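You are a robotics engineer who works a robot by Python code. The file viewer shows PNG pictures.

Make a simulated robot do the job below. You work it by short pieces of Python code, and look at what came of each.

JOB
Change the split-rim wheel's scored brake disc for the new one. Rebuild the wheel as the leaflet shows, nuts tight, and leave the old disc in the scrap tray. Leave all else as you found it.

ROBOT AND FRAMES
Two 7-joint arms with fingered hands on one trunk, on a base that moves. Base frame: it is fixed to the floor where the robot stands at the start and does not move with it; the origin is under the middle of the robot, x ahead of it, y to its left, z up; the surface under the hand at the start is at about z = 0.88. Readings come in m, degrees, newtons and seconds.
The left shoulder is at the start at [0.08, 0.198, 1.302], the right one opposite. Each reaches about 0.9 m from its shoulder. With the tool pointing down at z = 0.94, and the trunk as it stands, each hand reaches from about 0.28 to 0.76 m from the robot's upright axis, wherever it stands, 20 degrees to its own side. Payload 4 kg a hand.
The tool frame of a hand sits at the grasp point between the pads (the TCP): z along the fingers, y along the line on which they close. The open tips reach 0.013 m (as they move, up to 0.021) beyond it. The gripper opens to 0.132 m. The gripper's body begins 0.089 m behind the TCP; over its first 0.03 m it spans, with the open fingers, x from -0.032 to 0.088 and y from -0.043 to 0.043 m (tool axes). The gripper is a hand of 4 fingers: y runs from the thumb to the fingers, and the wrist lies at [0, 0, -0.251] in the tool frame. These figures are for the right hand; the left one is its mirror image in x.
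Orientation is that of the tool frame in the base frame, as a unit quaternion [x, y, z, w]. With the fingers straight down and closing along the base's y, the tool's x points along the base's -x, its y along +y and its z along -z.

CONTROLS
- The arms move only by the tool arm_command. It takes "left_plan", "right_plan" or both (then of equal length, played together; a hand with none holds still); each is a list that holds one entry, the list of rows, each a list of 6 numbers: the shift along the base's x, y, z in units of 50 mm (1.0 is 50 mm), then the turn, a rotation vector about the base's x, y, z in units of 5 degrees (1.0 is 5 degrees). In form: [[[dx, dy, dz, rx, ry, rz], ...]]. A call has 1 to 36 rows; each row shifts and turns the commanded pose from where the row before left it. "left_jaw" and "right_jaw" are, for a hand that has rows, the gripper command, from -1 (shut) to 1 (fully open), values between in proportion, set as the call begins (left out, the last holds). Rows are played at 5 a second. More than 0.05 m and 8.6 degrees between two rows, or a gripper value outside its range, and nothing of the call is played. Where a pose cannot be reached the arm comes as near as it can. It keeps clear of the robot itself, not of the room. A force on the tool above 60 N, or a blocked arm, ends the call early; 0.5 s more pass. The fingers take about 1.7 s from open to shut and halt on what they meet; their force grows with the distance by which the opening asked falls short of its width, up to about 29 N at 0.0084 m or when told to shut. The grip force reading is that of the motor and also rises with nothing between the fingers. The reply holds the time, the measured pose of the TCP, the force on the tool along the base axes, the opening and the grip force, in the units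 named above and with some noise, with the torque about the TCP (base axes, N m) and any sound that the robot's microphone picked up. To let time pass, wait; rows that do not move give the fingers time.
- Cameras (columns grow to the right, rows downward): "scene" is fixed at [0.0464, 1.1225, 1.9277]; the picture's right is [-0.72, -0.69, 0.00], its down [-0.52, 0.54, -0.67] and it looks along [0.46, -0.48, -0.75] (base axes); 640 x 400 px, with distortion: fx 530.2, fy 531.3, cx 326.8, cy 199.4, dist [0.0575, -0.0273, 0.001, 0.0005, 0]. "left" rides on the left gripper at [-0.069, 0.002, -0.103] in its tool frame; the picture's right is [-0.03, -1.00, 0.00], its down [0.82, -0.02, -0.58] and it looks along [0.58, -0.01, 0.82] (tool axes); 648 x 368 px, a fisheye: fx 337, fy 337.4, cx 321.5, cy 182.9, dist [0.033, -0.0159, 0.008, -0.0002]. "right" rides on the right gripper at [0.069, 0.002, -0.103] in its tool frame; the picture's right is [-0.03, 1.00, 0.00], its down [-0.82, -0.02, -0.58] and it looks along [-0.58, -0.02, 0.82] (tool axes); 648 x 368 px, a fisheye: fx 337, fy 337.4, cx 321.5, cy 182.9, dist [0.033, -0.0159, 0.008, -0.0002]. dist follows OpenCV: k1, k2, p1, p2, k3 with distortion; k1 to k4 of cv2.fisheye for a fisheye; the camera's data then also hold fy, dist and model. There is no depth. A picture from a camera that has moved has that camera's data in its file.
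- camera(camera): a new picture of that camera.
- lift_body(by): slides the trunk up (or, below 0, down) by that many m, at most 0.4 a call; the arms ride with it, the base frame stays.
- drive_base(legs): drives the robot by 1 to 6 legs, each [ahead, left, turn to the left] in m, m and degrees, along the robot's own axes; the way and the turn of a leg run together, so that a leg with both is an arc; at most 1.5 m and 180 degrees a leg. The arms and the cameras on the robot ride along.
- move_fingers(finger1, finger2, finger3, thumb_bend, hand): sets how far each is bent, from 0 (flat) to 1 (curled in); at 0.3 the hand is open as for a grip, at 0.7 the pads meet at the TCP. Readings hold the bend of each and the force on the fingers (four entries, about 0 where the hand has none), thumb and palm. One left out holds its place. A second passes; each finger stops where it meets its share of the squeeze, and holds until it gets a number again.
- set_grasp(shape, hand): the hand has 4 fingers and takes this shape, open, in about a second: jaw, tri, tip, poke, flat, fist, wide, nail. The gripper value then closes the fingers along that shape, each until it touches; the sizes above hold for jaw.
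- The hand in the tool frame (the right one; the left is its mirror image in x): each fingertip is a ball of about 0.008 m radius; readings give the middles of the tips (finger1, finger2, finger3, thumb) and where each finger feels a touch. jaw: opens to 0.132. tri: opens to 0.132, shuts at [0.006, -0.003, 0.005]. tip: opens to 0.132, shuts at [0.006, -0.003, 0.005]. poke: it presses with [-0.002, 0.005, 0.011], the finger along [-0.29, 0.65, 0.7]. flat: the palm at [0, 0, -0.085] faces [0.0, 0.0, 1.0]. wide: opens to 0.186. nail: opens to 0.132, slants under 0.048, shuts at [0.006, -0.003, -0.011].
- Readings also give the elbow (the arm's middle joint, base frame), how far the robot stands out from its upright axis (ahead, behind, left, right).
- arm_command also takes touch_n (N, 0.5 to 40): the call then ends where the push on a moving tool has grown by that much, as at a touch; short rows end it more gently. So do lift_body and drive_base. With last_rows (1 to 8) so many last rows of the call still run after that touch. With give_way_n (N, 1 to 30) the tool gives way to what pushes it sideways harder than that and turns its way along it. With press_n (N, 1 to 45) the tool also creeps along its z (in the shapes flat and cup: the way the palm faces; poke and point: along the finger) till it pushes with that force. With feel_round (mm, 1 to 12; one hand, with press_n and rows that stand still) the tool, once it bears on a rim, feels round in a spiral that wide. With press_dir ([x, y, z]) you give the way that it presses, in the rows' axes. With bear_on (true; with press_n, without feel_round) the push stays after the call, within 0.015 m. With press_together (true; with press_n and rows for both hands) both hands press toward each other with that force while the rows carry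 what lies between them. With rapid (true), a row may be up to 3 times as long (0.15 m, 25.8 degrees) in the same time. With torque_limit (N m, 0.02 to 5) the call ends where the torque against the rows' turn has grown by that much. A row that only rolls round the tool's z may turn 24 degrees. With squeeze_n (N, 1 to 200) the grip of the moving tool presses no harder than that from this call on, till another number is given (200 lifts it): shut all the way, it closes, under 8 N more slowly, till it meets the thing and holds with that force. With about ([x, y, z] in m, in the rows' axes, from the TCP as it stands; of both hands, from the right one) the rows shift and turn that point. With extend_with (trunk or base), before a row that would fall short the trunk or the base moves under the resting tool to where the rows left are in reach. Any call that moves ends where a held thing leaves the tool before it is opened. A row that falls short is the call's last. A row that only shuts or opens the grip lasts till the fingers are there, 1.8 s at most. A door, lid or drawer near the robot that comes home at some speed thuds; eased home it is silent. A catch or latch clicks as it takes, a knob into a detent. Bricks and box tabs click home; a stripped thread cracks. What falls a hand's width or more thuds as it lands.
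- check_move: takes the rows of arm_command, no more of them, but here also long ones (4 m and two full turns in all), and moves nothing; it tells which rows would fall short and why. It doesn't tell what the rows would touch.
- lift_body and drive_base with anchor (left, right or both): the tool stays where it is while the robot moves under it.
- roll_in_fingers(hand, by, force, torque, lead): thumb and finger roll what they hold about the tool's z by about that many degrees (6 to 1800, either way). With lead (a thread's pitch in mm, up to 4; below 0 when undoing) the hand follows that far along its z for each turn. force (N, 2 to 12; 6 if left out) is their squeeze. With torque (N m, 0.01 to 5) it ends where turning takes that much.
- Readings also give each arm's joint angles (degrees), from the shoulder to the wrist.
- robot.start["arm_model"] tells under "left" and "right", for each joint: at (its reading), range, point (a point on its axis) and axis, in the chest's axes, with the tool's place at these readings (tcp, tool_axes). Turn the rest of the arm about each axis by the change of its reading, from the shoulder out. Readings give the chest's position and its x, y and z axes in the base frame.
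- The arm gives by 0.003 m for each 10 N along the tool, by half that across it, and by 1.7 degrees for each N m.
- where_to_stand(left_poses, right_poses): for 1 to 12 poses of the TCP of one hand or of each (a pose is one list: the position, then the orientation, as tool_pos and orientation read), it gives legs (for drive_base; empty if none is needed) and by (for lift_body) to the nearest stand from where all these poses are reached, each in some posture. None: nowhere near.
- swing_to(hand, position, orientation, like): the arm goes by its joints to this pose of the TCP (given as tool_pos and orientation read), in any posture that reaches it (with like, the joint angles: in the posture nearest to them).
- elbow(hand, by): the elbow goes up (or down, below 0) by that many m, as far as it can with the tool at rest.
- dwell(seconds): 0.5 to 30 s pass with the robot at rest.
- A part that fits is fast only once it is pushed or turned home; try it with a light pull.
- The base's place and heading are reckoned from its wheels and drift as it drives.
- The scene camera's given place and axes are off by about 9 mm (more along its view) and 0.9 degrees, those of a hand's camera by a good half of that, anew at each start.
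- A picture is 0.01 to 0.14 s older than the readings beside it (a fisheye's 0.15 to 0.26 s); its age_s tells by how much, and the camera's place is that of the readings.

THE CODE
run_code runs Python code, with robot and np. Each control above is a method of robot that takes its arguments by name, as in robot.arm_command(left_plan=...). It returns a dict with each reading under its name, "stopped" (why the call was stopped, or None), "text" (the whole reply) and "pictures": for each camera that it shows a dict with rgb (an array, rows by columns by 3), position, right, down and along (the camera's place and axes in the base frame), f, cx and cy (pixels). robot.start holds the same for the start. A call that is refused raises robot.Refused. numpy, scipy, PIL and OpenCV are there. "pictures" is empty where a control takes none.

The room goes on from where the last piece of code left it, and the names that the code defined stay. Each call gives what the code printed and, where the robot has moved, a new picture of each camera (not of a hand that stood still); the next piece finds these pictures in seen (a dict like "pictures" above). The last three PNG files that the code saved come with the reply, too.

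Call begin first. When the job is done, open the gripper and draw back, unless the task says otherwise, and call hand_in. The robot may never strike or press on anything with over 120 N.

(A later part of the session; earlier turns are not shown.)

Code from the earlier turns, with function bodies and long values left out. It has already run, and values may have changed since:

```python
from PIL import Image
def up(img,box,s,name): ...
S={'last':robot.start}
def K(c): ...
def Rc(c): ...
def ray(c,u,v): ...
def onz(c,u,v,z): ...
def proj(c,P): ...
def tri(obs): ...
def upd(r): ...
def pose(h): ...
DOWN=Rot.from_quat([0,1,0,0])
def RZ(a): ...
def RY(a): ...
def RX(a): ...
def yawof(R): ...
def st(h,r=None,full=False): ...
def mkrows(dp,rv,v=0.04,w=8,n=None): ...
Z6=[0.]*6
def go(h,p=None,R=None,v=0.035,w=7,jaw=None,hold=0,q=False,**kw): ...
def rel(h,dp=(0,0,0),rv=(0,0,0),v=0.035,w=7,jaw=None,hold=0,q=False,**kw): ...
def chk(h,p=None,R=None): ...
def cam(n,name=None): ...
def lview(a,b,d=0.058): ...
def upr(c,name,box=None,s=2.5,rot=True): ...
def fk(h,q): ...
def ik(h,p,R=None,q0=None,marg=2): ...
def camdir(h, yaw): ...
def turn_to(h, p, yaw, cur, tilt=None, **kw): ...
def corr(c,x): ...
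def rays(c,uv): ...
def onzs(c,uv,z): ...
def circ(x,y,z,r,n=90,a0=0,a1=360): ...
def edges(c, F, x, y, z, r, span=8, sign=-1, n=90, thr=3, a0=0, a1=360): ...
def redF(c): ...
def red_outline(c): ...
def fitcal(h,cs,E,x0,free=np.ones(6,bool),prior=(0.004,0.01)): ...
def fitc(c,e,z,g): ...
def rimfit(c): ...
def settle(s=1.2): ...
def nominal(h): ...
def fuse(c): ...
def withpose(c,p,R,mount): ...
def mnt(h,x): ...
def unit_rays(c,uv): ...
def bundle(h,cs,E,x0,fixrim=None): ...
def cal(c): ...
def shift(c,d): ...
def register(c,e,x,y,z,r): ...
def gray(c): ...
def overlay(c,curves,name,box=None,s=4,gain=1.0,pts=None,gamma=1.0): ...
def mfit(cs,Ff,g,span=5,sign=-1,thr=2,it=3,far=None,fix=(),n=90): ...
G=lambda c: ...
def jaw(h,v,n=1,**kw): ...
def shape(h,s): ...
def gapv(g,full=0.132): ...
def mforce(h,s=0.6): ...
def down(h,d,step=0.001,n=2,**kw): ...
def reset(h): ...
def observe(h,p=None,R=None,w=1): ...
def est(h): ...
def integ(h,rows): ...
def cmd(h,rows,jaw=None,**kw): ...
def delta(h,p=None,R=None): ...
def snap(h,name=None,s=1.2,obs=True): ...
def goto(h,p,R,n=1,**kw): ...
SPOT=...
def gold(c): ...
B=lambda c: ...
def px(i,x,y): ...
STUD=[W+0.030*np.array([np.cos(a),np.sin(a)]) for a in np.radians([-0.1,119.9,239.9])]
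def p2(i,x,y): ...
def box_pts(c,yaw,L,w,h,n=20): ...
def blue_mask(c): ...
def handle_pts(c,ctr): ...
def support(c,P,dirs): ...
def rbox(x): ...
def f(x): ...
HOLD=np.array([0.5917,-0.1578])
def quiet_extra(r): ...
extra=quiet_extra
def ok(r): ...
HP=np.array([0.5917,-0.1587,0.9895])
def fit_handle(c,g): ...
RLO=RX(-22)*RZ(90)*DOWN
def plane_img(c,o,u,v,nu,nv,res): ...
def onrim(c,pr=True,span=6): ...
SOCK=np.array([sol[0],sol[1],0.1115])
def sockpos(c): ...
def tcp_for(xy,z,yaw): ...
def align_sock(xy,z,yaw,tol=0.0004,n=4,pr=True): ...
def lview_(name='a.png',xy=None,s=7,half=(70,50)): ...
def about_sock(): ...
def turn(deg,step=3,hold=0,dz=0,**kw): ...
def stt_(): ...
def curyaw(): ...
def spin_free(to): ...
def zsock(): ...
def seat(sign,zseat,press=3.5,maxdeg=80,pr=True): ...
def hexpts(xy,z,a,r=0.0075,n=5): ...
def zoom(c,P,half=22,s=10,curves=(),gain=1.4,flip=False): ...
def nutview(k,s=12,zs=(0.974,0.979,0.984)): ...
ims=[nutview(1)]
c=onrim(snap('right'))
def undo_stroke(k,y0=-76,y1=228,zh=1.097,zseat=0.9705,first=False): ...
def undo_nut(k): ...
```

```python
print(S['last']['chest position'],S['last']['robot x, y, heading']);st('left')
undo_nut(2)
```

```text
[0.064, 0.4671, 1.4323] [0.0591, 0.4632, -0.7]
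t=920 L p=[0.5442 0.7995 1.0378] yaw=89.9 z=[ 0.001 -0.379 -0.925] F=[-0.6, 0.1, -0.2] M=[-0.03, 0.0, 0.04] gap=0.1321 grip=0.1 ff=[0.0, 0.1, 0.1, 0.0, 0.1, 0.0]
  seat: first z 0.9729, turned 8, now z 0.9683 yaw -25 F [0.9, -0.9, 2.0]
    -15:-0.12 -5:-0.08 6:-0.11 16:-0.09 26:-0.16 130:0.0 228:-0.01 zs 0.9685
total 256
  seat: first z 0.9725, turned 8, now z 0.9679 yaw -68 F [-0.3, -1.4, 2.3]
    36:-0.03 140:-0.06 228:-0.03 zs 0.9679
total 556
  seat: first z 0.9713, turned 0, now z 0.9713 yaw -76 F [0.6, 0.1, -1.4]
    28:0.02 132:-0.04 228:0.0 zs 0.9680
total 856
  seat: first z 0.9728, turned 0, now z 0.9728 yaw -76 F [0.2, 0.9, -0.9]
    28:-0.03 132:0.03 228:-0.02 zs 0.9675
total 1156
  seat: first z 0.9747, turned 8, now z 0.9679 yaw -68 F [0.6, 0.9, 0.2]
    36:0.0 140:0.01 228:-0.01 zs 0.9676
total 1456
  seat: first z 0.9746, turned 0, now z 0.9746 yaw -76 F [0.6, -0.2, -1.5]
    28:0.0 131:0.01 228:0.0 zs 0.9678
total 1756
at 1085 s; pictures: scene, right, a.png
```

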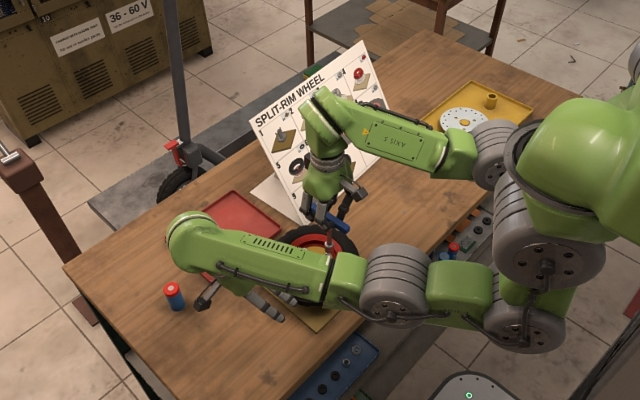

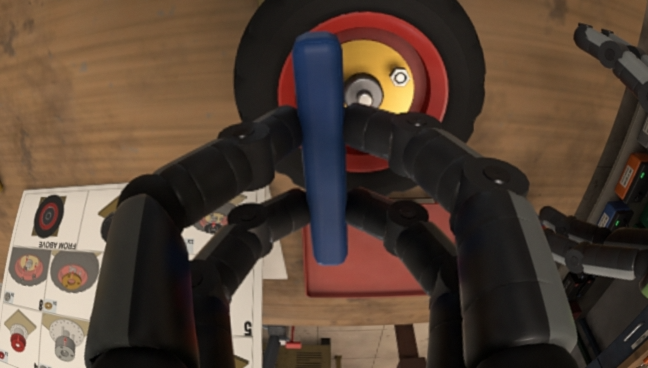

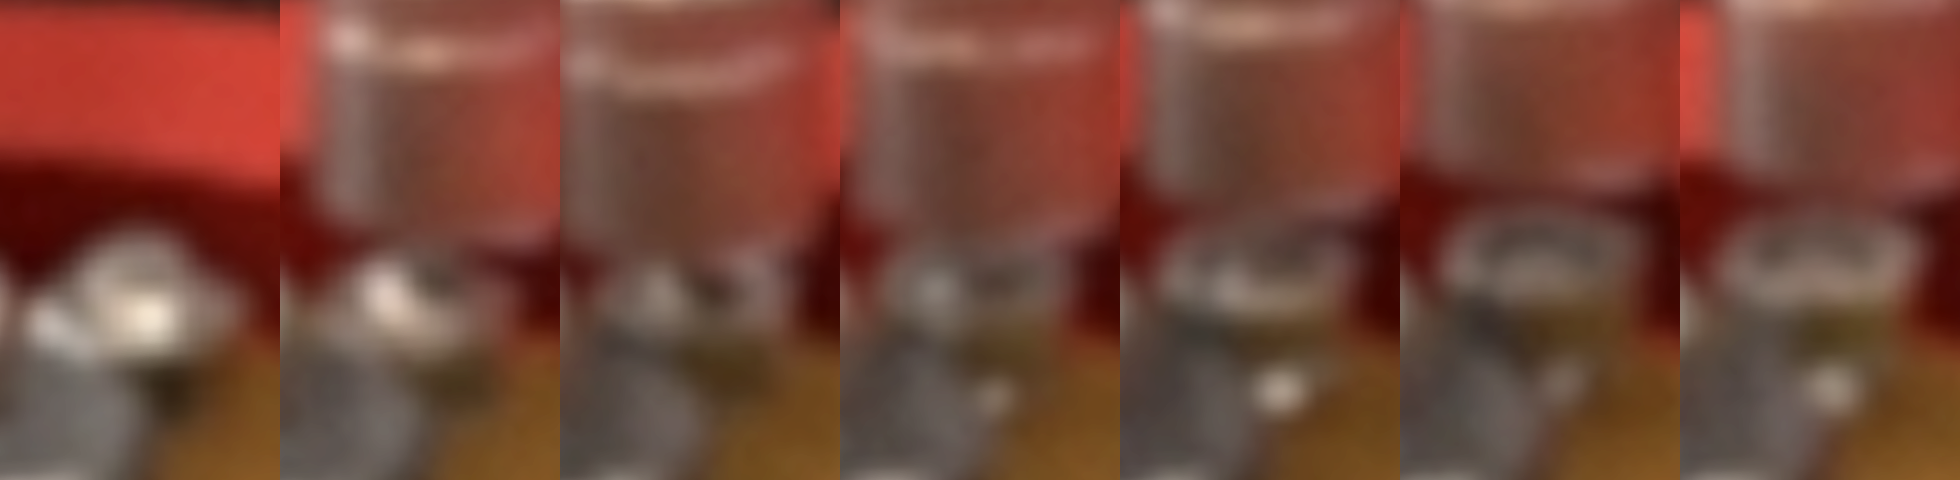

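```python
for k,a in [(2,14),(1,30),(0,14)]:
    y0=a-30
    ok(go('right',[*STUD[k],1.108],RZ(y0)*DOWN,q=True));align_sock(STUD[k],1.098,y0,tol=0.0005,n=4,pr=False)
    r=cmd('right',[Z6]*14,press_n=3);z=zsock()
    r=turn((34 if z<0.975 else 30)-curyaw(),3,hold=1,press_n=2.5);print(k,z,zsock(),curyaw())
    if zsock()<0.975: turn(-3,3,hold=1)
    ok(rel('right',(0,0,1.108-pose('right')[0][2]),v=0.003,q=True))
ok(go('right',[0.56,0.60,1.122],DOWN,q=True))
ok(go('right',[0.62,0.20,1.12],DOWN,q=True))
ok(go('right',[0.59,-0.10,1.09],DOWN,q=True))
ok(goto('right',[0.592,-0.135,1.06],DOWN))
c=snap('right')
upr(c,'a.png',(200,0,460,200),4,rot=False)
overlay(c,[circ(*HOLD,0.9227,0.0105,30),circ(*HOLD,0.9227,0.015,30),circ(*HOLD,0.886,0.015,30)],'a.png',(220,0,400,140),6);
```

```text
2 0.9681 0.968 34.07907024042815
1 0.9695 0.9690000000000001 33.96946506397717
0 0.9685999999999999 0.9682 33.60709603877957
t=1144 R p=[ 0.5917 -0.1384  1.0599] yaw=0.0 z=[-0.004 -0.004 -1.   ] F=[0.9, 0.3, -0.8] M=[-0.03, -0.01, -0.01] gap=0.0141 grip=29.1 ff=[28.9, 26.1, 27.3, 0.0, 27.8, 0.0]
at 1145 s; pictures: scene, right, a.png
```

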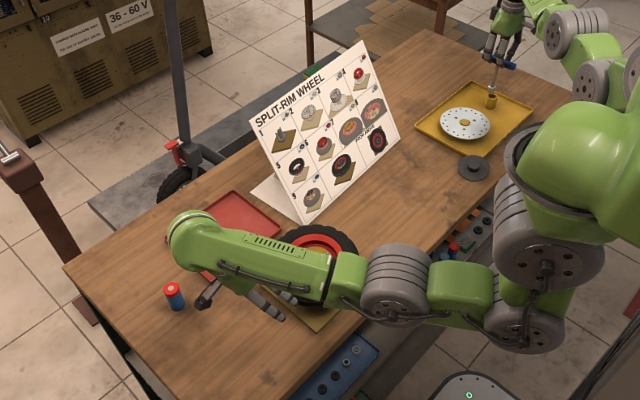

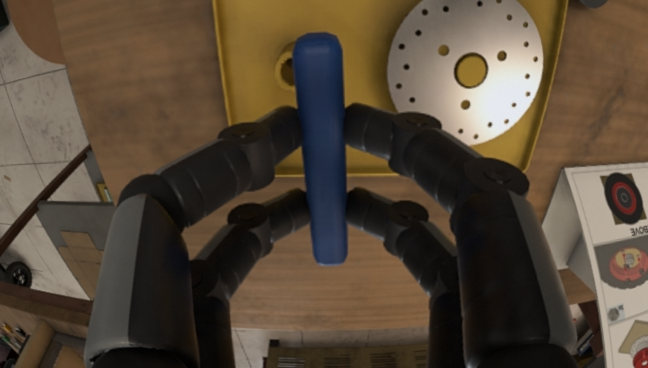

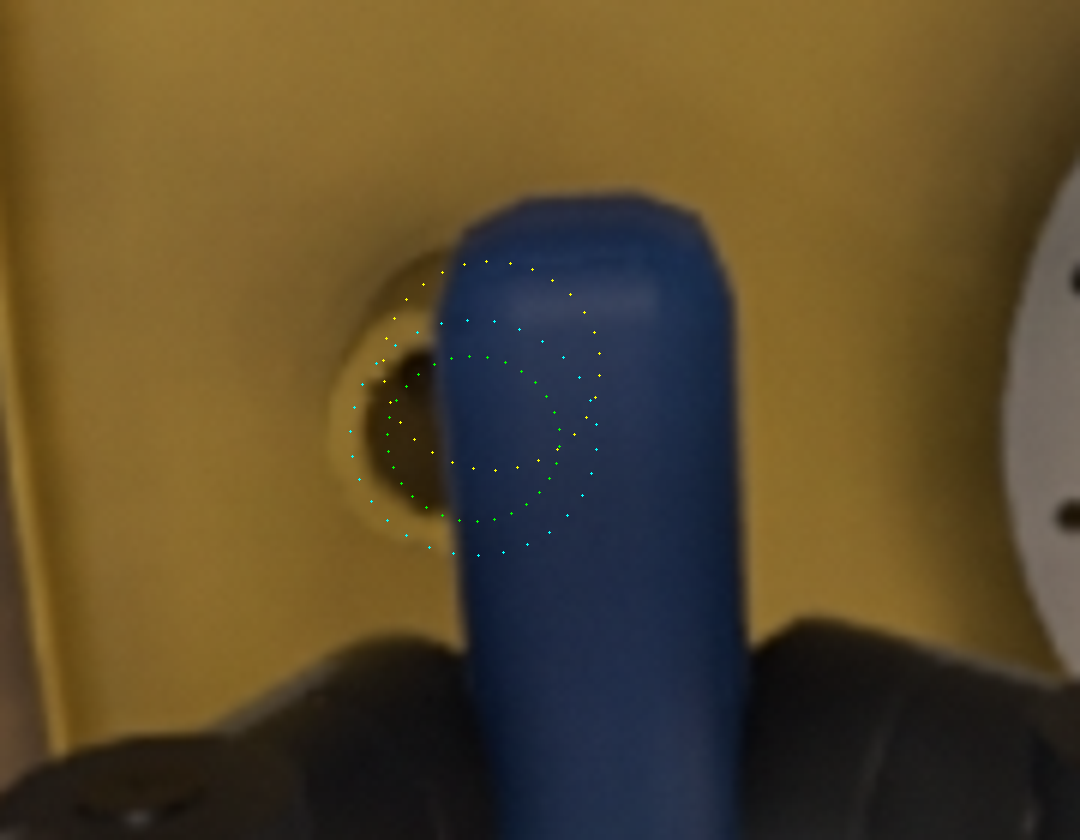

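```python
HV=[]
for y,z in [(-0.12,1.055),(-0.10,1.05),(-0.19,1.05)]:
    r=go('right',[0.58,y,z],DOWN,q=True);HV.append(snap('right'))
Rf=lambda c:c['rgb'][...,0].astype(float)
ho=mfit(HV[:2],Rf,[0.5915,-0.159,0.9227,0.0115],span=5,sign=1,fix=(2,),thr=5,n=40);print(ho)
for c in HV: print(mfit([c],Rf,ho[0],span=4,sign=1,fix=(2,),thr=5,n=40))
Image.fromarray(np.hstack([zoom(c,[*ho[0][:3]],35,8,[circ(*ho[0],30)]) for c in HV])).save('a.png')
```

```text
(array([ 0.5913, -0.1584,  0.9227,  0.0109]), 0.283, 80)
(array([ 0.5918, -0.1584,  0.9227,  0.0108]), 0.102, 40)
(array([ 0.5909, -0.1584,  0.9227,  0.0109]), 0.075, 40)
(array([ 0.5927, -0.1598,  0.9227,  0.0107]), 0.08, 40)
at 1152 s; pictures: scene, right, a.png
```

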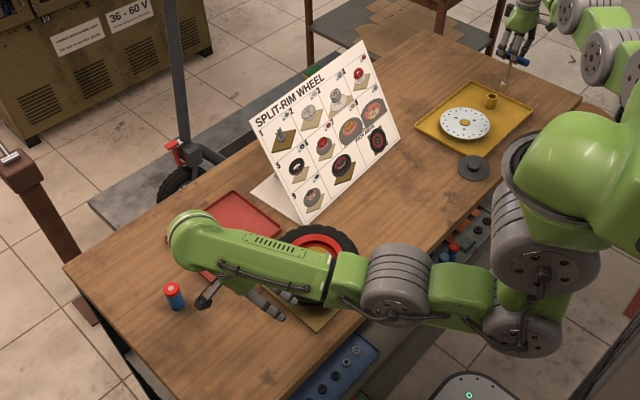

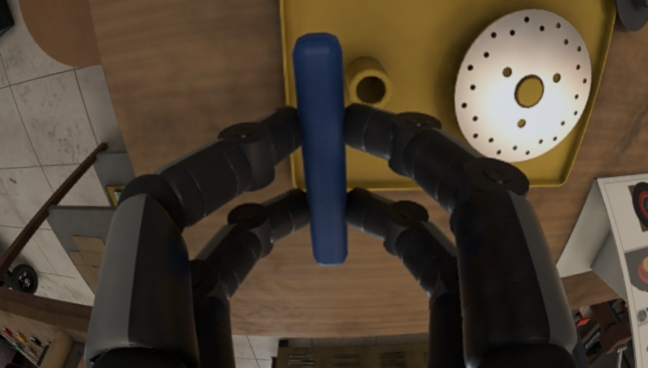

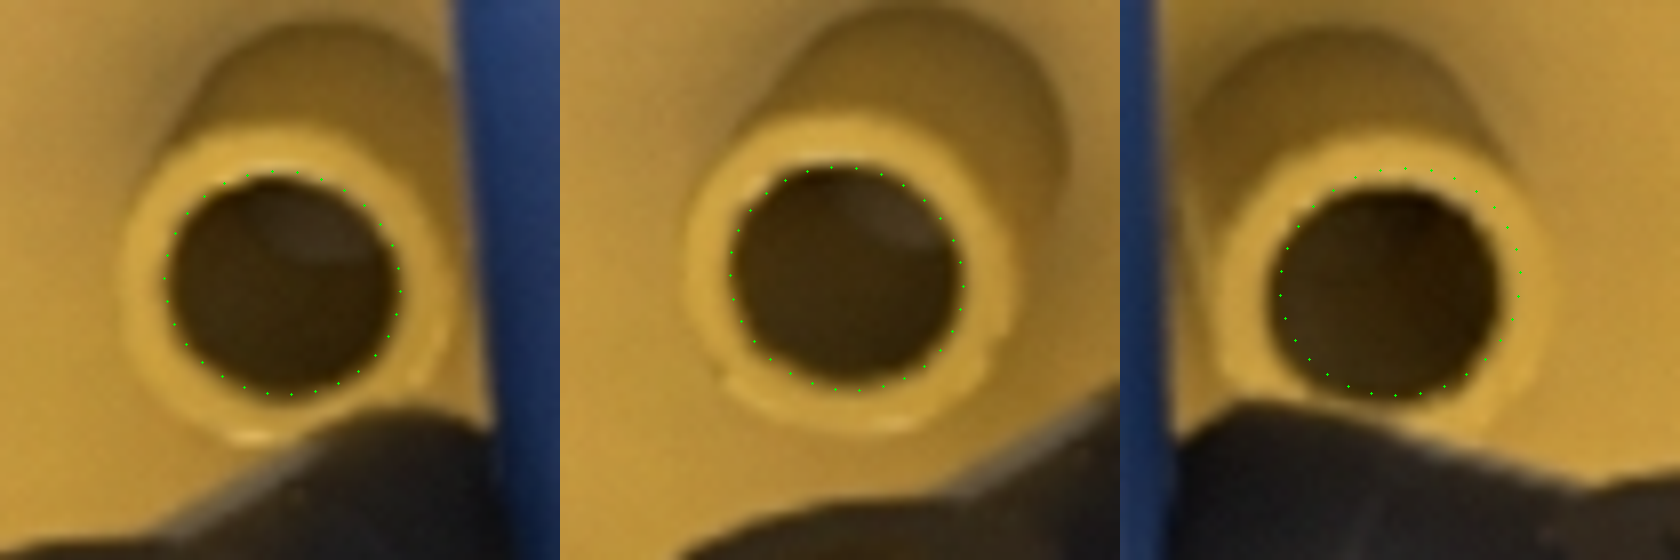

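```python
HOLD=np.array([0.5918,-0.1591])
def stow_align():
    p,R=tcp_for(HOLD,1.040,0);ok(go('right',p+[0,0,0.008],R,q=True));ok(go('right',p,R,q=True,v=0.004))
    for i in range(4):
        c=snap('right',s=1.0);e=HOLD-sockpos(c)[:2];print((e*1000).round(2),c['P'])
        if np.linalg.norm(e)<0.0008:break
        ok(rel('right',[*(e*0.7),0],q=True))
stow_align()
r=down('right',0.012,0.001,3)
if not r['stopped']: r=down('right',0.04,0.0012,3)
print(mforce('right'));st('right')
```

```text
[-0.25  0.41] [ 0.5929 -0.1588  1.0399]
   > stopped in row 8 (right hand): the force on the tool changed by as much as was asked; the commanded pose now lies on the row's line, as far along as the tool got
t=1157 R p=[ 0.5944 -0.159   1.0352] yaw=-0.2 z=[ 0.002 -0.    -1.   ] F=[-0.3, 0.0, 1.0] M=[0.01, 0.0, 0.01] gap=0.0142 grip=28.6 ff=[28.6, 26.3, 27.3, 0.1, 27.3, 0.0] STOP=stopped in row 8 (right hand): the force on the tool changed by as much as was asked; the commanded pose now lies on the row's line, as far along as the tool got
[-0.3   0.11 -0.72]
t=1158 R p=[ 0.5942 -0.1589  1.0352] yaw=-0.2 z=[ 0.002 -0.    -1.   ] F=[-0.3, -0.4, -1.4] M=[0.01, 0.01, 0.01] gap=0.0142 grip=28.9 ff=[28.6, 26.2, 27.4, 0.1, 27.4, 0.0]
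at 1158 s; pictures: scene, right
```

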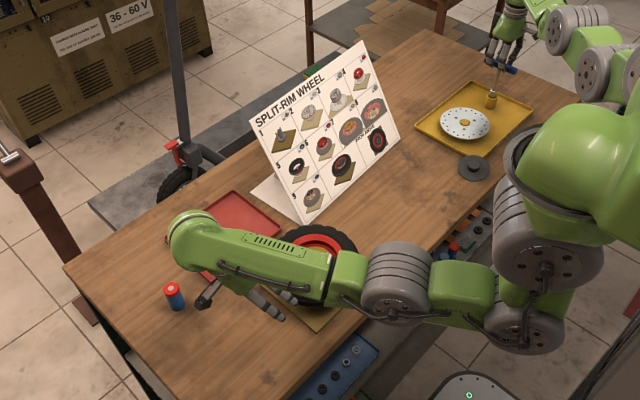

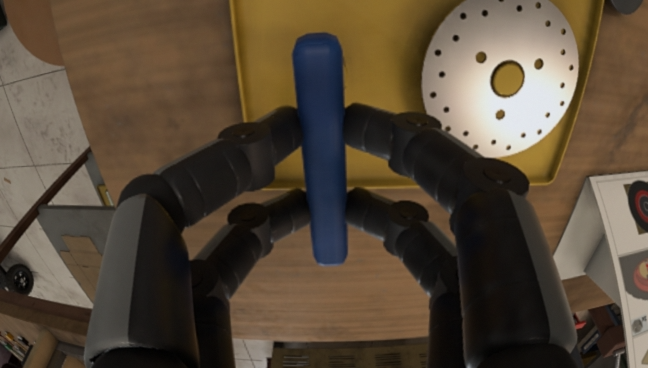

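```python
ok(rel('right',(-0.002,-0.0003,0.002),v=0.001,q=True))
c=snap('right',s=1.0);print(((HOLD-sockpos(c)[:2])*1000).round(2),c['P'])
r=down('right',0.012,0.001,3)
if not r['stopped']: r=down('right',0.036,0.0012,3)
print(mforce('right'));st('right')
```

```text
[ 1.87 -0.08] [ 0.5906 -0.1582  1.0363]
t=1162 R p=[ 0.5903 -0.1588  1.0242] yaw=-0.2 z=[ 0.004  0.002 -1.   ] F=[0.3, 0.2, -0.8] M=[0.01, -0.04, 0.01] gap=0.0142 grip=28.7 ff=[28.5, 26.4, 27.5, 0.0, 27.2, 0.2]
   > stopped in row 28 (right hand): the force on the tool changed by as much as was asked; the commanded pose now lies on the row's line, as far along as the tool got
t=1168 R p=[ 0.5925 -0.159   0.995 ] yaw=-0.2 z=[ 0.002  0.002 -1.   ] F=[0.3, -0.3, -1.0] M=[0.02, -0.02, -0.01] gap=0.0142 grip=28.8 ff=[28.8, 25.9, 28.0, 0.0, 26.7, 0.1] STOP=stopped in row 28 (right hand): the force on the tool changed by as much as was asked; the commanded pose now lies on the row's line, as far along as the tool got
[ 0.42  0.39 -0.56]
t=1169 R p=[ 0.5903 -0.1576  0.995 ] yaw=-0.2 z=[ 0.004  0.002 -1.   ] F=[0.9, 0.4, -0.9] M=[0.03, -0.04, -0.03] gap=0.0142 grip=29.1 ff=[28.5, 26.2, 28.1, 0.0, 26.5, 0.1]
at 1169 s; pictures: scene, right
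```

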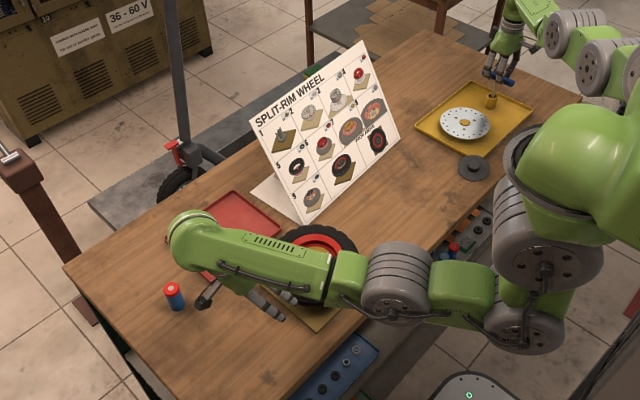

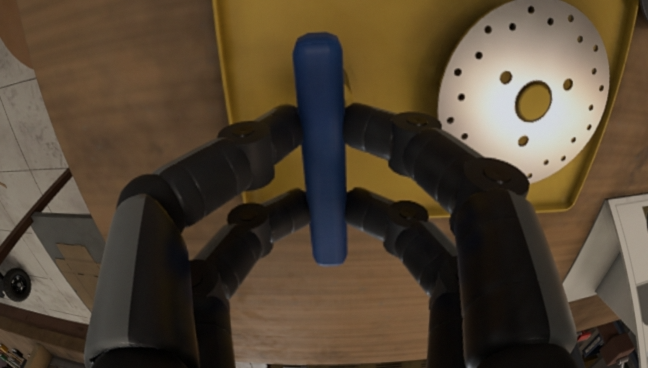

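```python
r=jaw('right',gapv(0.05),3)
ok(rel('right',(0,0,0.035),v=0.008,q=True));c=snap('right','wrback');print(fit_handle(c,np.r_[HP,0]),c['P'])
ok(go('right',[0.56,-0.08,1.07],DOWN,q=True))
ok(go('left',[0.545,0.86,1.05],RLO,q=True))
ok(go('right',[0.55,0.35,1.06],DOWN,q=True))
def fingers(**k):
    r=upd(robot.move_fingers(hand='right',**k));extra(r);print(r['right_bend'],r['right_fingertips'],r['right_finger forces'],r['right_finger_gap']);return r
jaw('right',None,1,squeeze_n=8)
fingers(finger1=0.0,thumb_bend=0.0,finger2=0.62,finger3=0.62);settle(0.8);fingers(finger1=0.0,thumb_bend=0.0,finger2=0.62,finger3=0.62)
PIN=np.array([-0.018,0,0.005])
def pin_tcp(P,yaw):
    R=RZ(yaw)*DOWN;return np.array(P)-R.apply(PIN),R
p,R=pin_tcp([*STUD[0],1.005],0)
ok(go('right',p+[0,0,0.03],R,q=True));ok(goto('right',p,R))
c=onrim(snap('right'));st('right',full=True)
overlay(c,[hexpts(s_,0.979,0) for s_ in STUD]+[c['P']+c['R'].apply(c['tips'])],'a.png',(180,0,480,260),4,gain=1.3);
```

```text
(array([ 0.5918, -0.1597,  1.9234]), np.float64(1.005487980558977)) [ 0.5916 -0.1585  1.0299]
[0.44, 0.62, 0.61, 0.42] [[0.0179, 0.0515, 0.0066], [-0.0189, 0.022, 0.0058], [-0.0178, -0.0222, 0.0051], [0.0178, -0.0631, 0.0032]] [0.1, 0.0, 0.0, 0.1, 0.1, 0.1] 0.0999
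[0.2, 0.62, 0.62, 0.32] [[0.018, 0.0851, -0.0018], [-0.018, 0.0214, 0.0059], [-0.0185, -0.0213, 0.0051], [0.0175, -0.0932, -0.0051]] [0.0, 0.1, 0.0, 0.1, 0.0, 0.0] 0.1628
t=1190 R p=[0.5514 0.6528 1.0114] yaw=-0.2 z=[ 0.002 -0.002 -1.   ] F=[0.1, -0.1, 0.3] M=[0.01, 0.02, 0.01] gap=0.1914 grip=0.1 ff=[0.0, 0.1, 0.0, 0.0, 0.1, 0.0]
reg [-0.25  0.34 -0.19] 60 0.044 TCP [0.5521 0.6531 1.011 ]
t=1191 R p=[0.5514 0.6529 1.0114] yaw=-0.2 z=[ 0.004 -0.002 -1.   ] F=[0.3, -0.5, -0.1] M=[0.01, 0.0, 0.04] gap=0.1914 grip=0.1 ff=[0.1, 0.1, 0.0, 0.0, 0.0, 0.1] q=[-43.8, 33.4, 27.3, 41.5, 134.4, 127.5, 87.9] elb=[0.3228, 0.4433, 1.2334] tips=[[0.0189, 0.1026, -0.0128], [-0.018, 0.0214, 0.0059], [-0.0185, -0.0213, 0.0051], [0.0177, -0.1041, -0.0133]] bend=[0.0, 0.62, 0.62, 0.16]
at 1191 s; pictures: scene, right, left, a.png
```

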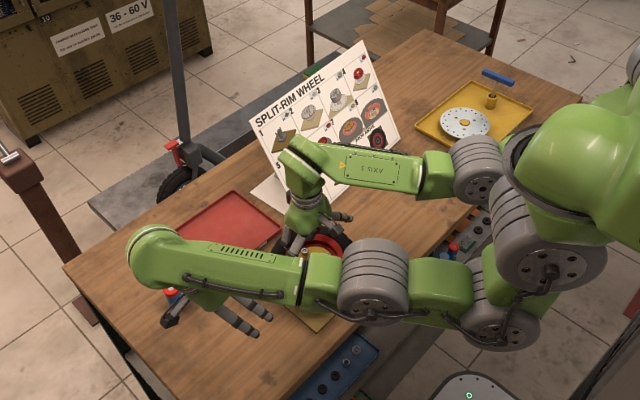

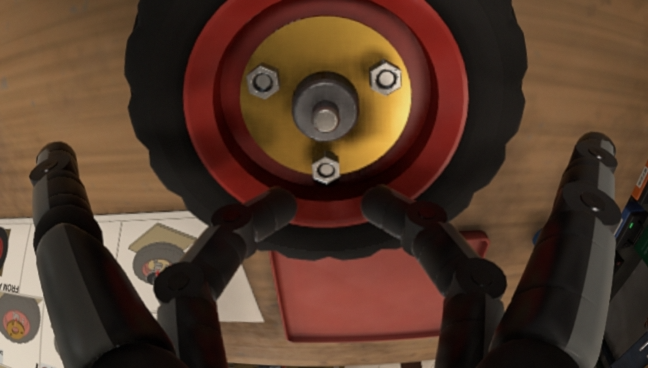

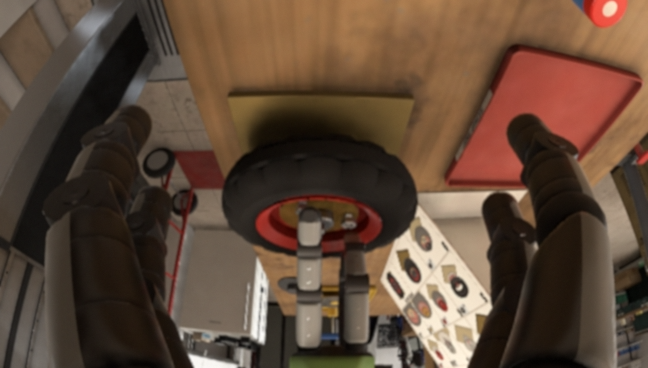

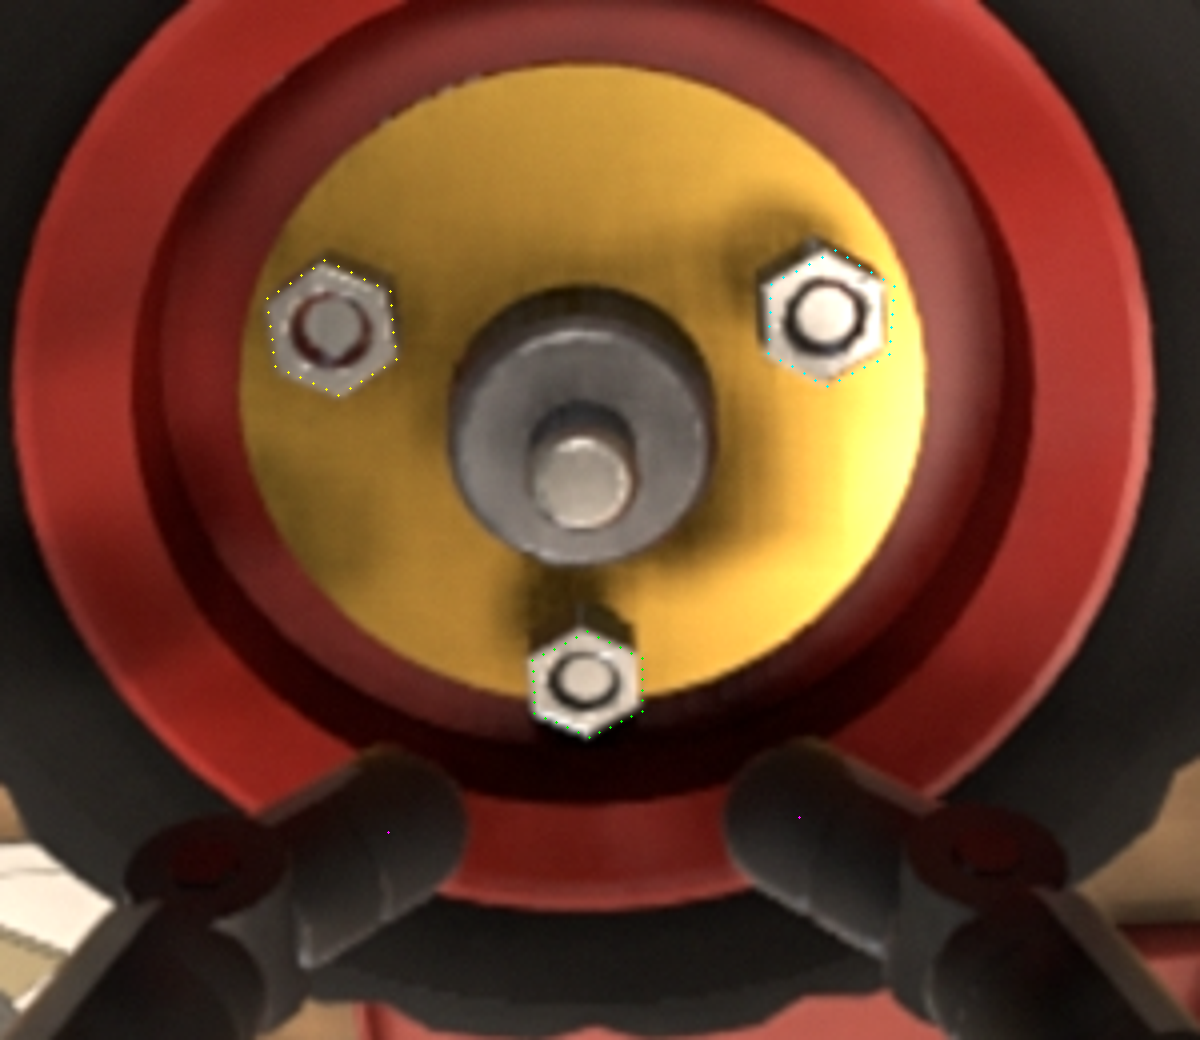

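```python
def pinpos(c): return c['P']+c['R'].apply(PIN)
def align_pt(target,R,off,tol=0.0005,n=4,reg=None,pr=True,gain=0.8):
    # servo a point fixed in the right hand (off, tool axes) to target in x,y
    reg=reg or (lambda c:onrim(c,pr=False))
    for i in range(n):
        c=reg(snap('right',s=1.0));q=c['P']+c['R'].apply(off);e=np.array(target)-q
        if pr: print('  err',(e*1000).round(2),'rot',np.degrees((R*c['R'].inv()).as_rotvec()).round(2))
        if np.linalg.norm(e[:2])<tol or i==n-1: break
        ok(rel('right',[*(e[:2]*gain),0],q=True))
    return c,e
p,R=pin_tcp([*STUD[0],0.985],0)
ok(go('right',p,R,v=0.004,touch_n=3,q=True))
c,e=align_pt([*STUD[0],0.985],R,PIN)
r=down('right',pinpos(c)[2]-0.9757,0.0008,1.5)
c=onrim(snap('right',obs=False));print(pinpos(c),c['F'])
im0=zoom(c,pinpos(c),70,5)
fingers(finger2=0.75,finger3=0.75);r=settle(1.0);st('right',full=True);print(r['right_mean force'],r.get('right_touch'))
c=onrim(snap('right',s=0));im1=zoom(c,pinpos(c),70,5)
Image.fromarray(np.hstack([im0,im1])).save('a.png')
```

```text
err [0.83 0.23 0.26] rot [-0.02 -0.18 -0.11]
  err [-0.46  0.32  0.28] rot [ 0.04 -0.2  -0.13]
  err [ 0.41 -0.29  0.25] rot [-0.03 -0.17 -0.14]
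  err [ 0.39 -0.28  0.25] rot [-0.03 -0.17 -0.14]
   > stopped in row 12 (right hand): the force on the tool changed by as much as was asked; the commanded pose now lies on the row's line, as far along as the tool got
t=1201 R p=[0.552  0.6527 0.9832] yaw=0.1 z=[-0.004 -0.    -1.   ] F=[-0.2, 0.5, 0.9] M=[0.0, -0.02, -0.01] gap=0.1914 grip=1.2 ff=[0.0, 0.5, 0.1, 0.0, 0.0, 0.1] STOP=stopped in row 12 (right hand): the force on the tool changed by as much as was asked; the commanded pose now lies on the row's line, as far along as the tool got
reg [ 0.21 -0.52 -0.14] 63 0.042 TCP [0.5528 0.6528 0.9827]
[0.5707 0.6529 0.9776] [-0.07 -0.18  0.26]
[0.0, 0.68, 0.68, 0.18] [[0.0189, 0.1026, -0.0128], [-0.0179, 0.0138, 0.0026], [-0.0185, -0.0131, 0.0034], [0.0177, -0.1041, -0.0133]] [0.1, 2.4, 2.5, 0.0, 0.0, 0.0] 0.1912
t=1204 R p=[0.552  0.6526 0.9832] yaw=0.1 z=[-0.004 -0.    -1.   ] F=[-0.4, 1.0, -1.2] M=[0.02, 0.03, -0.01] gap=0.1912 grip=2.6 ff=[0.0, 2.8, 2.8, 0.0, 0.0, 0.0] q=[-43.6, 34.7, 22.5, 41.1, 138.2, 121.6, 91.1] elb=[0.3231, 0.442, 1.2281] tips=[[0.0189, 0.1026, -0.0128], [-0.0179, 0.0138, 0.0026], [-0.0185, -0.0131, 0.0034], [0.0177, -0.1041, -0.0133]] bend=[0.0, 0.68, 0.68, 0.18]
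[-0.17, 0.11, 0.25] [None, [-0.0186, 0.0063, 0.0027], [-0.0179, -0.0075, 0.0039], None]
reg [ 0.17 -0.49 -0.07] 63 0.053 TCP [0.5528 0.6528 0.9827]
at 1204 s; pictures: scene, right, a.png
```

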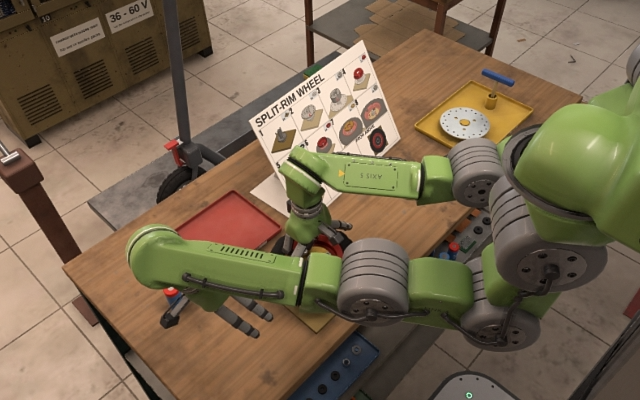

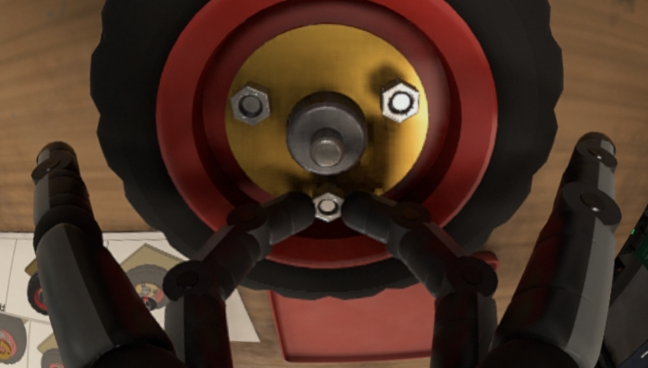

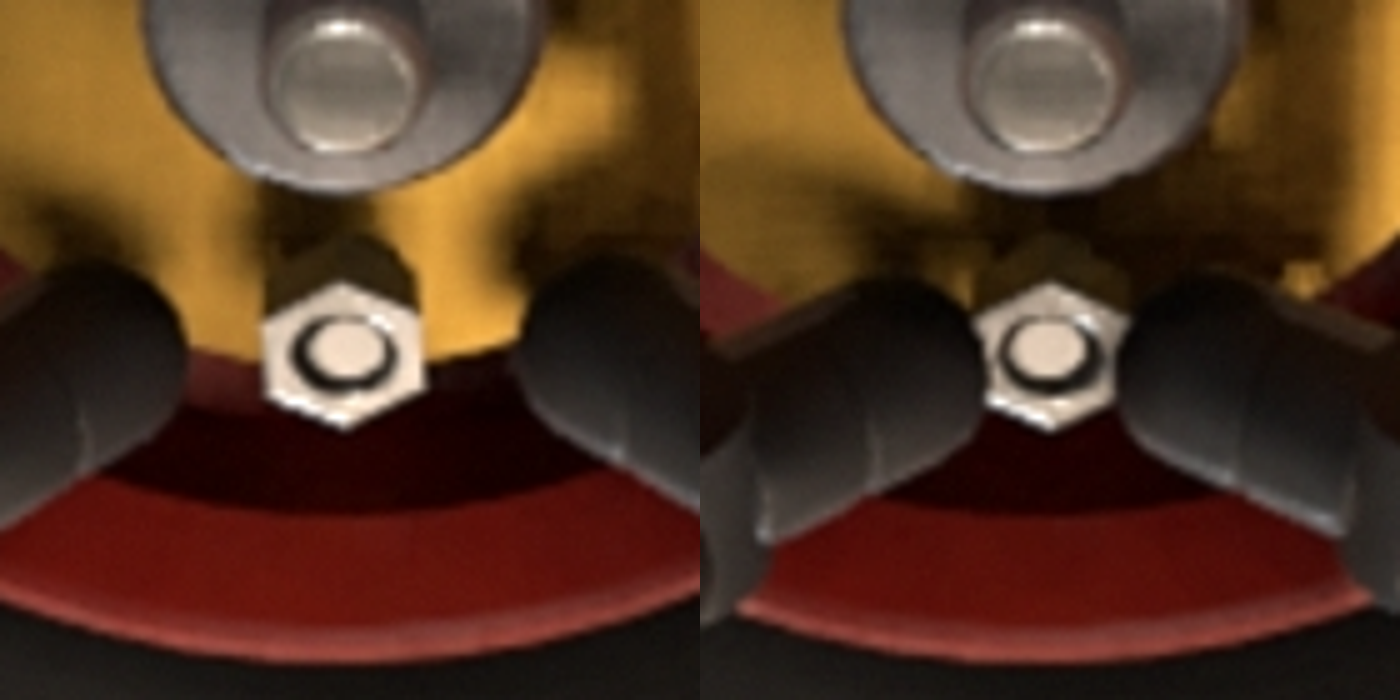

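```python
fingers(finger2=0.655,finger3=0.655);settle(0.5);st('right',full=True)
r=down('right',0.004,0.0005,1.5)
r=settle(0.5);print(r['right_mean force'],r['right_fingertips'])
fingers(finger2=0.75,finger3=0.75);r=settle(1.0);st('right',full=True);print(r['right_mean force'],r.get('right_touch'))
c=onrim(snap('right',s=0));print(c['P']+c['R'].apply(c['tips'][1:3]));im1=zoom(c,pinpos(c),70,5);Image.fromarray(im1).save('a.png')
```

```text
[0.0, 0.66, 0.66, 0.18] [[0.0189, 0.1026, -0.0128], [-0.018, 0.0152, 0.0038], [-0.018, -0.0146, 0.0037], [0.0177, -0.1041, -0.0133]] [0.0, 0.1, 0.0, 0.0, 0.1, 0.0] 0.1912
t=1206 R p=[0.552  0.6526 0.9832] yaw=0.1 z=[-0.004 -0.    -1.   ] F=[0.2, -0.4, -0.8] M=[-0.01, -0.04, -0.04] gap=0.1912 grip=0.0 ff=[0.0, 0.1, 0.1, 0.0, 0.0, 0.1] q=[-43.6, 34.7, 22.5, 41.1, 138.2, 121.6, 91.1] elb=[0.3231, 0.442, 1.2281] tips=[[0.0189, 0.1026, -0.0128], [-0.018, 0.0161, 0.0053], [-0.018, -0.0156, 0.0044], [0.0177, -0.1041, -0.0133]] bend=[0.0, 0.65, 0.65, 0.18]
   > stopped in row 3 (right hand): the force on the tool changed by as much as was asked; the commanded pose now lies on the row's line, as far along as the tool got
t=1207 R p=[0.5518 0.6525 0.9828] yaw=0.1 z=[-0.004 -0.    -1.   ] F=[-0.6, -0.4, 1.3] M=[0.01, 0.04, -0.02] gap=0.1912 grip=0.0 ff=[0.0, 0.0, 0.3, 0.0, 0.0, 0.0] STOP=stopped in row 3 (right hand): the force on the tool changed by as much as was asked; the commanded pose now lies on the row's line, as far along as the tool got
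[0.12, 0.22, 0.53] [[0.0189, 0.1026, -0.0128], [-0.018, 0.0161, 0.0053], [-0.018, -0.0156, 0.0044], [0.0177, -0.1041, -0.0133]]
[0.0, 0.68, 0.68, 0.18] [[0.0189, 0.1026, -0.0128], [-0.0177, 0.0124, 0.0039], [-0.0174, -0.0132, 0.0041], [0.0177, -0.1041, -0.0133]] [0.0, 2.8, 2.8, 0.0, 0.0, 0.0] 0.1912
t=1209 R p=[0.5518 0.6525 0.9828] yaw=0.1 z=[-0.004 -0.    -1.   ] F=[-0.8, 0.5, 0.4] M=[0.01, 0.0, 0.01] gap=0.1912 grip=3.0 ff=[0.0, 2.8, 2.8, 0.1, 0.0, 0.0] q=[-43.6, 34.6, 22.5, 41.2, 138.3, 121.6, 91.1] elb=[0.3231, 0.442, 1.2281] tips=[[0.0189, 0.1026, -0.0128], [-0.0177, 0.0124, 0.0039], [-0.0174, -0.0132, 0.0041], [0.0177, -0.1041, -0.0133]] bend=[0.0, 0.68, 0.68, 0.18]
[-0.02, -0.15, 0.05] [None, [-0.0183, 0.0062, 0.0047], [-0.0185, -0.0071, 0.0037], None]
reg [ 0.2  -0.57 -0.04] 63 0.048 TCP [0.5526 0.6527 0.9823]
[[0.5703 0.6651 0.9783]
 [0.57   0.6395 0.9781]]
at 1209 s; pictures: scene, a.png
```

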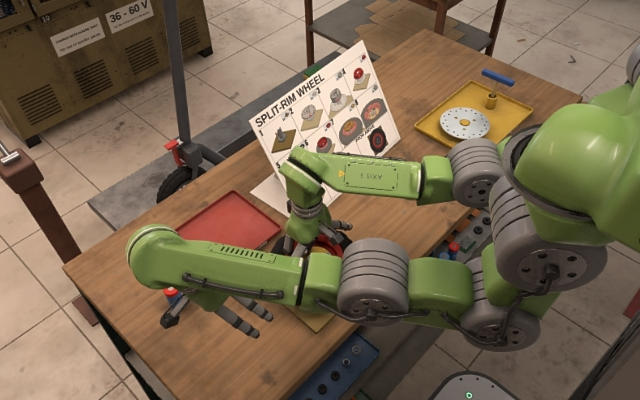

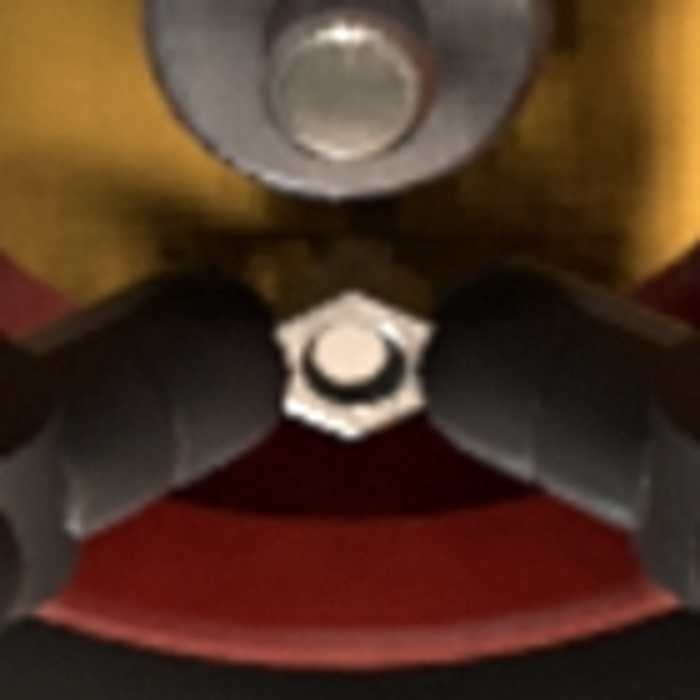

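```python
ims=[]
for dz in [0.003,0.005,0.012]:
    ok(rel('right',(0,0,dz),v=0.001,hold=1,q=True));c=snap('right',s=0.5,obs=False);st('right');print(S['last'].get('right_touch'))
    ims.append(zoom(c,pinpos(c),50,6))
Image.fromarray(np.hstack(ims)).save('a.png')
```

```text
t=1211 R p=[0.552  0.6521 0.9851] yaw=0.1 z=[-0.004 -0.    -1.   ] F=[0.3, -0.1, 0.9] M=[-0.02, 0.01, 0.0] gap=0.1912 grip=2.4 ff=[0.0, 2.8, 2.8, 0.0, 0.1, 0.0]
[None, [-0.019, 0.0066, 0.004], [-0.0183, -0.0066, 0.0033], None]
t=1213 R p=[0.5523 0.6533 0.9895] yaw=0.1 z=[-0.004 -0.    -1.   ] F=[0.7, -0.2, -0.3] M=[0.01, 0.03, 0.02] gap=0.1912 grip=2.4 ff=[0.0, 2.8, 2.8, 0.1, 0.1, 0.0]
[None, [-0.0182, 0.0062, 0.0032], [-0.0175, -0.0078, 0.0039], None]
t=1216 R p=[0.5519 0.6524 1.001 ] yaw=0.1 z=[-0.004 -0.    -1.   ] F=[0.0, -0.9, -0.4] M=[0.03, -0.01, 0.0] gap=0.1912 grip=2.9 ff=[0.0, 2.8, 2.8, 0.0, 0.0, 0.0]
[None, [-0.0178, 0.0065, 0.0038], [-0.0181, -0.0067, 0.0039], None]
at 1216 s; pictures: scene, right, a.png
```

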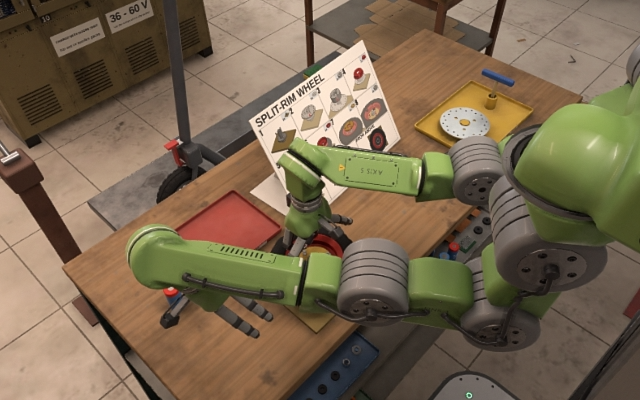

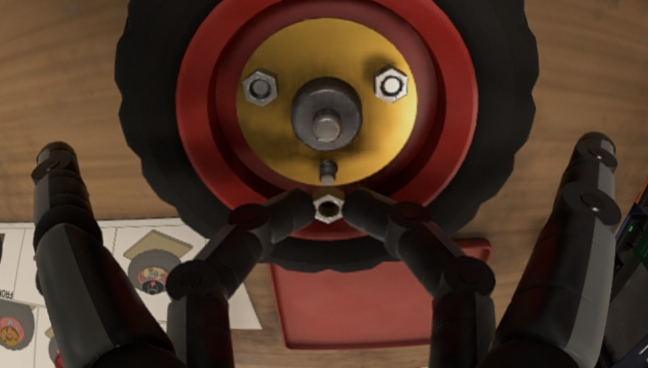

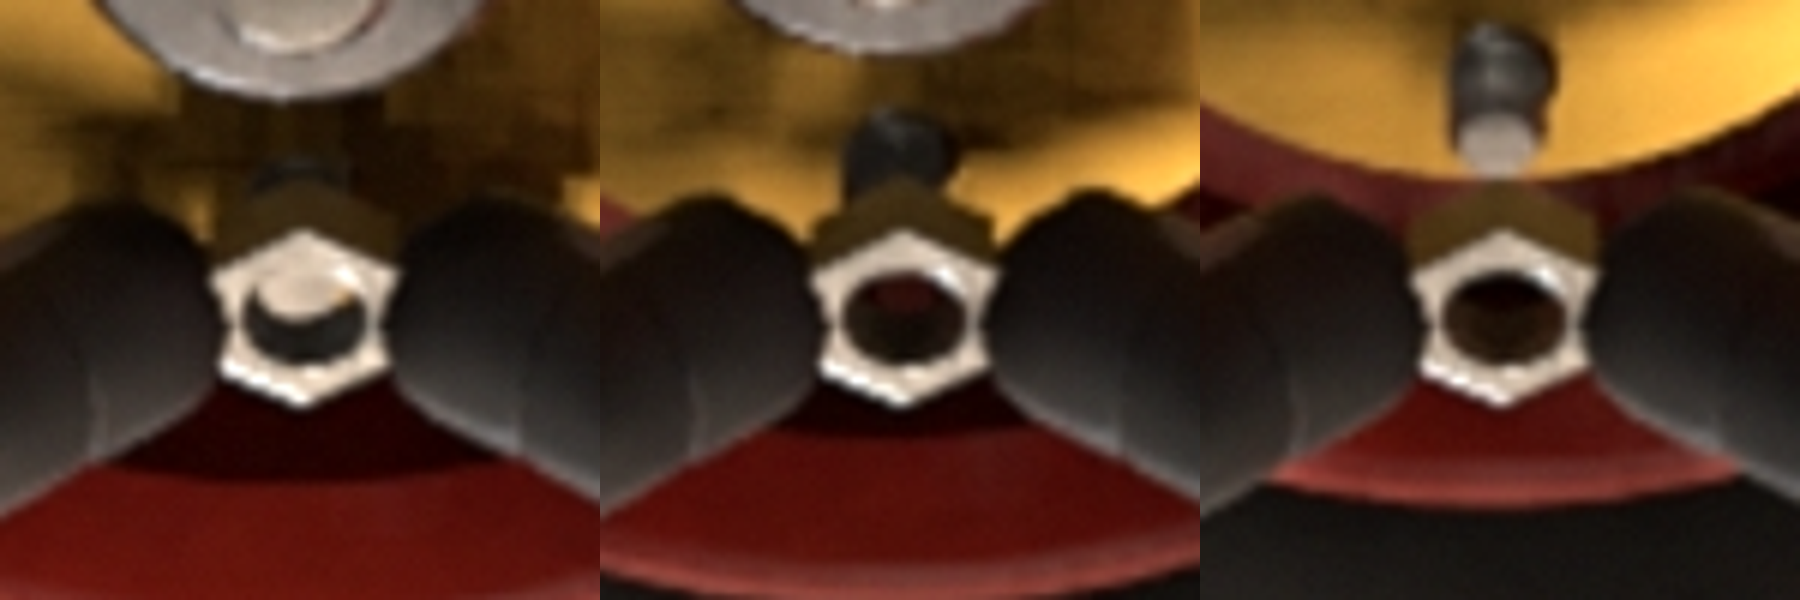

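```python
NSPOT=[np.array([0.645,0.21]),np.array([0.61,0.21]),np.array([0.575,0.21])]
SPOT.update(rimU=np.array([0.478,0.46]),rimL=np.array([0.478,0.29]),plate=np.array([0.612,0.46]),spacer=np.array([0.62,0.335]))
def nut_to_table(xy):
    ok(rel('right',(0,0,1.03-pose('right')[0][2]),v=0.006,q=True))
    ok(go('right',[0.56,0.45,1.03],DOWN,v=0.015,w=4,q=True))
    p,R=pin_tcp([*xy,0.96],0);ok(go('right',p,R,v=0.015,q=True))
    p,R=pin_tcp([*xy,0.903],0);ok(go('right',p,R,v=0.008,q=True));st('right')
    r=down('right',0.02,0.0007,1.5)
nut_to_table(NSPOT[0])
c=snap('right',obs=False);print(c['P'],c['F'],c['tips']);im0=zoom(c,pinpos(c),50,6)
fingers(finger2=0.665,finger3=0.665);settle(0.5);c=snap('right',s=0);im1=zoom(c,pinpos(c),50,6)
fingers(finger2=0.62,finger3=0.62);settle(0.5);c=snap('right',s=0);im2=zoom(c,pinpos(c),50,6)
Image.fromarray(np.hstack([im0,im1,im2])).save('a.png')
```

```text
t=1227 R p=[0.6275 0.2086 0.9091] yaw=0.1 z=[-0.006 -0.    -1.   ] F=[-0.1, -0.2, -0.3] M=[-0.01, 0.01, -0.01] gap=0.1912 grip=3.1 ff=[0.1, 2.8, 2.8, 0.0, 0.1, 0.1]
   > stopped in row 25 (right hand): the force on the tool changed by as much as was asked; the commanded pose now lies on the row's line, as far along as the tool got
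t=1232 R p=[0.6282 0.2087 0.8934] yaw=0.1 z=[-0.004 -0.    -1.   ] F=[-0.3, -0.9, -0.1] M=[-0.01, 0.03, 0.0] gap=0.1912 grip=2.4 ff=[0.0, 2.3, 2.3, 0.0, 0.0, 0.1] STOP=stopped in row 25 (right hand): the force on the tool changed by as much as was asked; the commanded pose now lies on the row's line, as far along as the tool got
[0.6274 0.2094 0.8932] [0.34 0.1  1.45] [[ 0.0189  0.1026 -0.0128]
 [-0.0177  0.0124  0.0039]
 [-0.0174 -0.0132  0.0041]
 [ 0.0177 -0.1041 -0.0133]]
[0.0, 0.66, 0.66, 0.18] [[0.0189, 0.1026, -0.0128], [-0.0188, 0.0152, 0.0044], [-0.0179, -0.0165, 0.0042], [0.0177, -0.1041, -0.0133]] [0.1, 0.4, 0.4, 0.0, 0.0, 0.0] 0.1912
[0.0, 0.63, 0.63, 0.17] [[0.0189, 0.1026, -0.0128], [-0.0177, 0.0201, 0.0036], [-0.0179, -0.0214, 0.0046], [0.0177, -0.1041, -0.0133]] [0.0, 0.7, 0.7, 0.0, 0.0, 0.1] 0.1912
at 1236 s; pictures: scene, right, a.png
```

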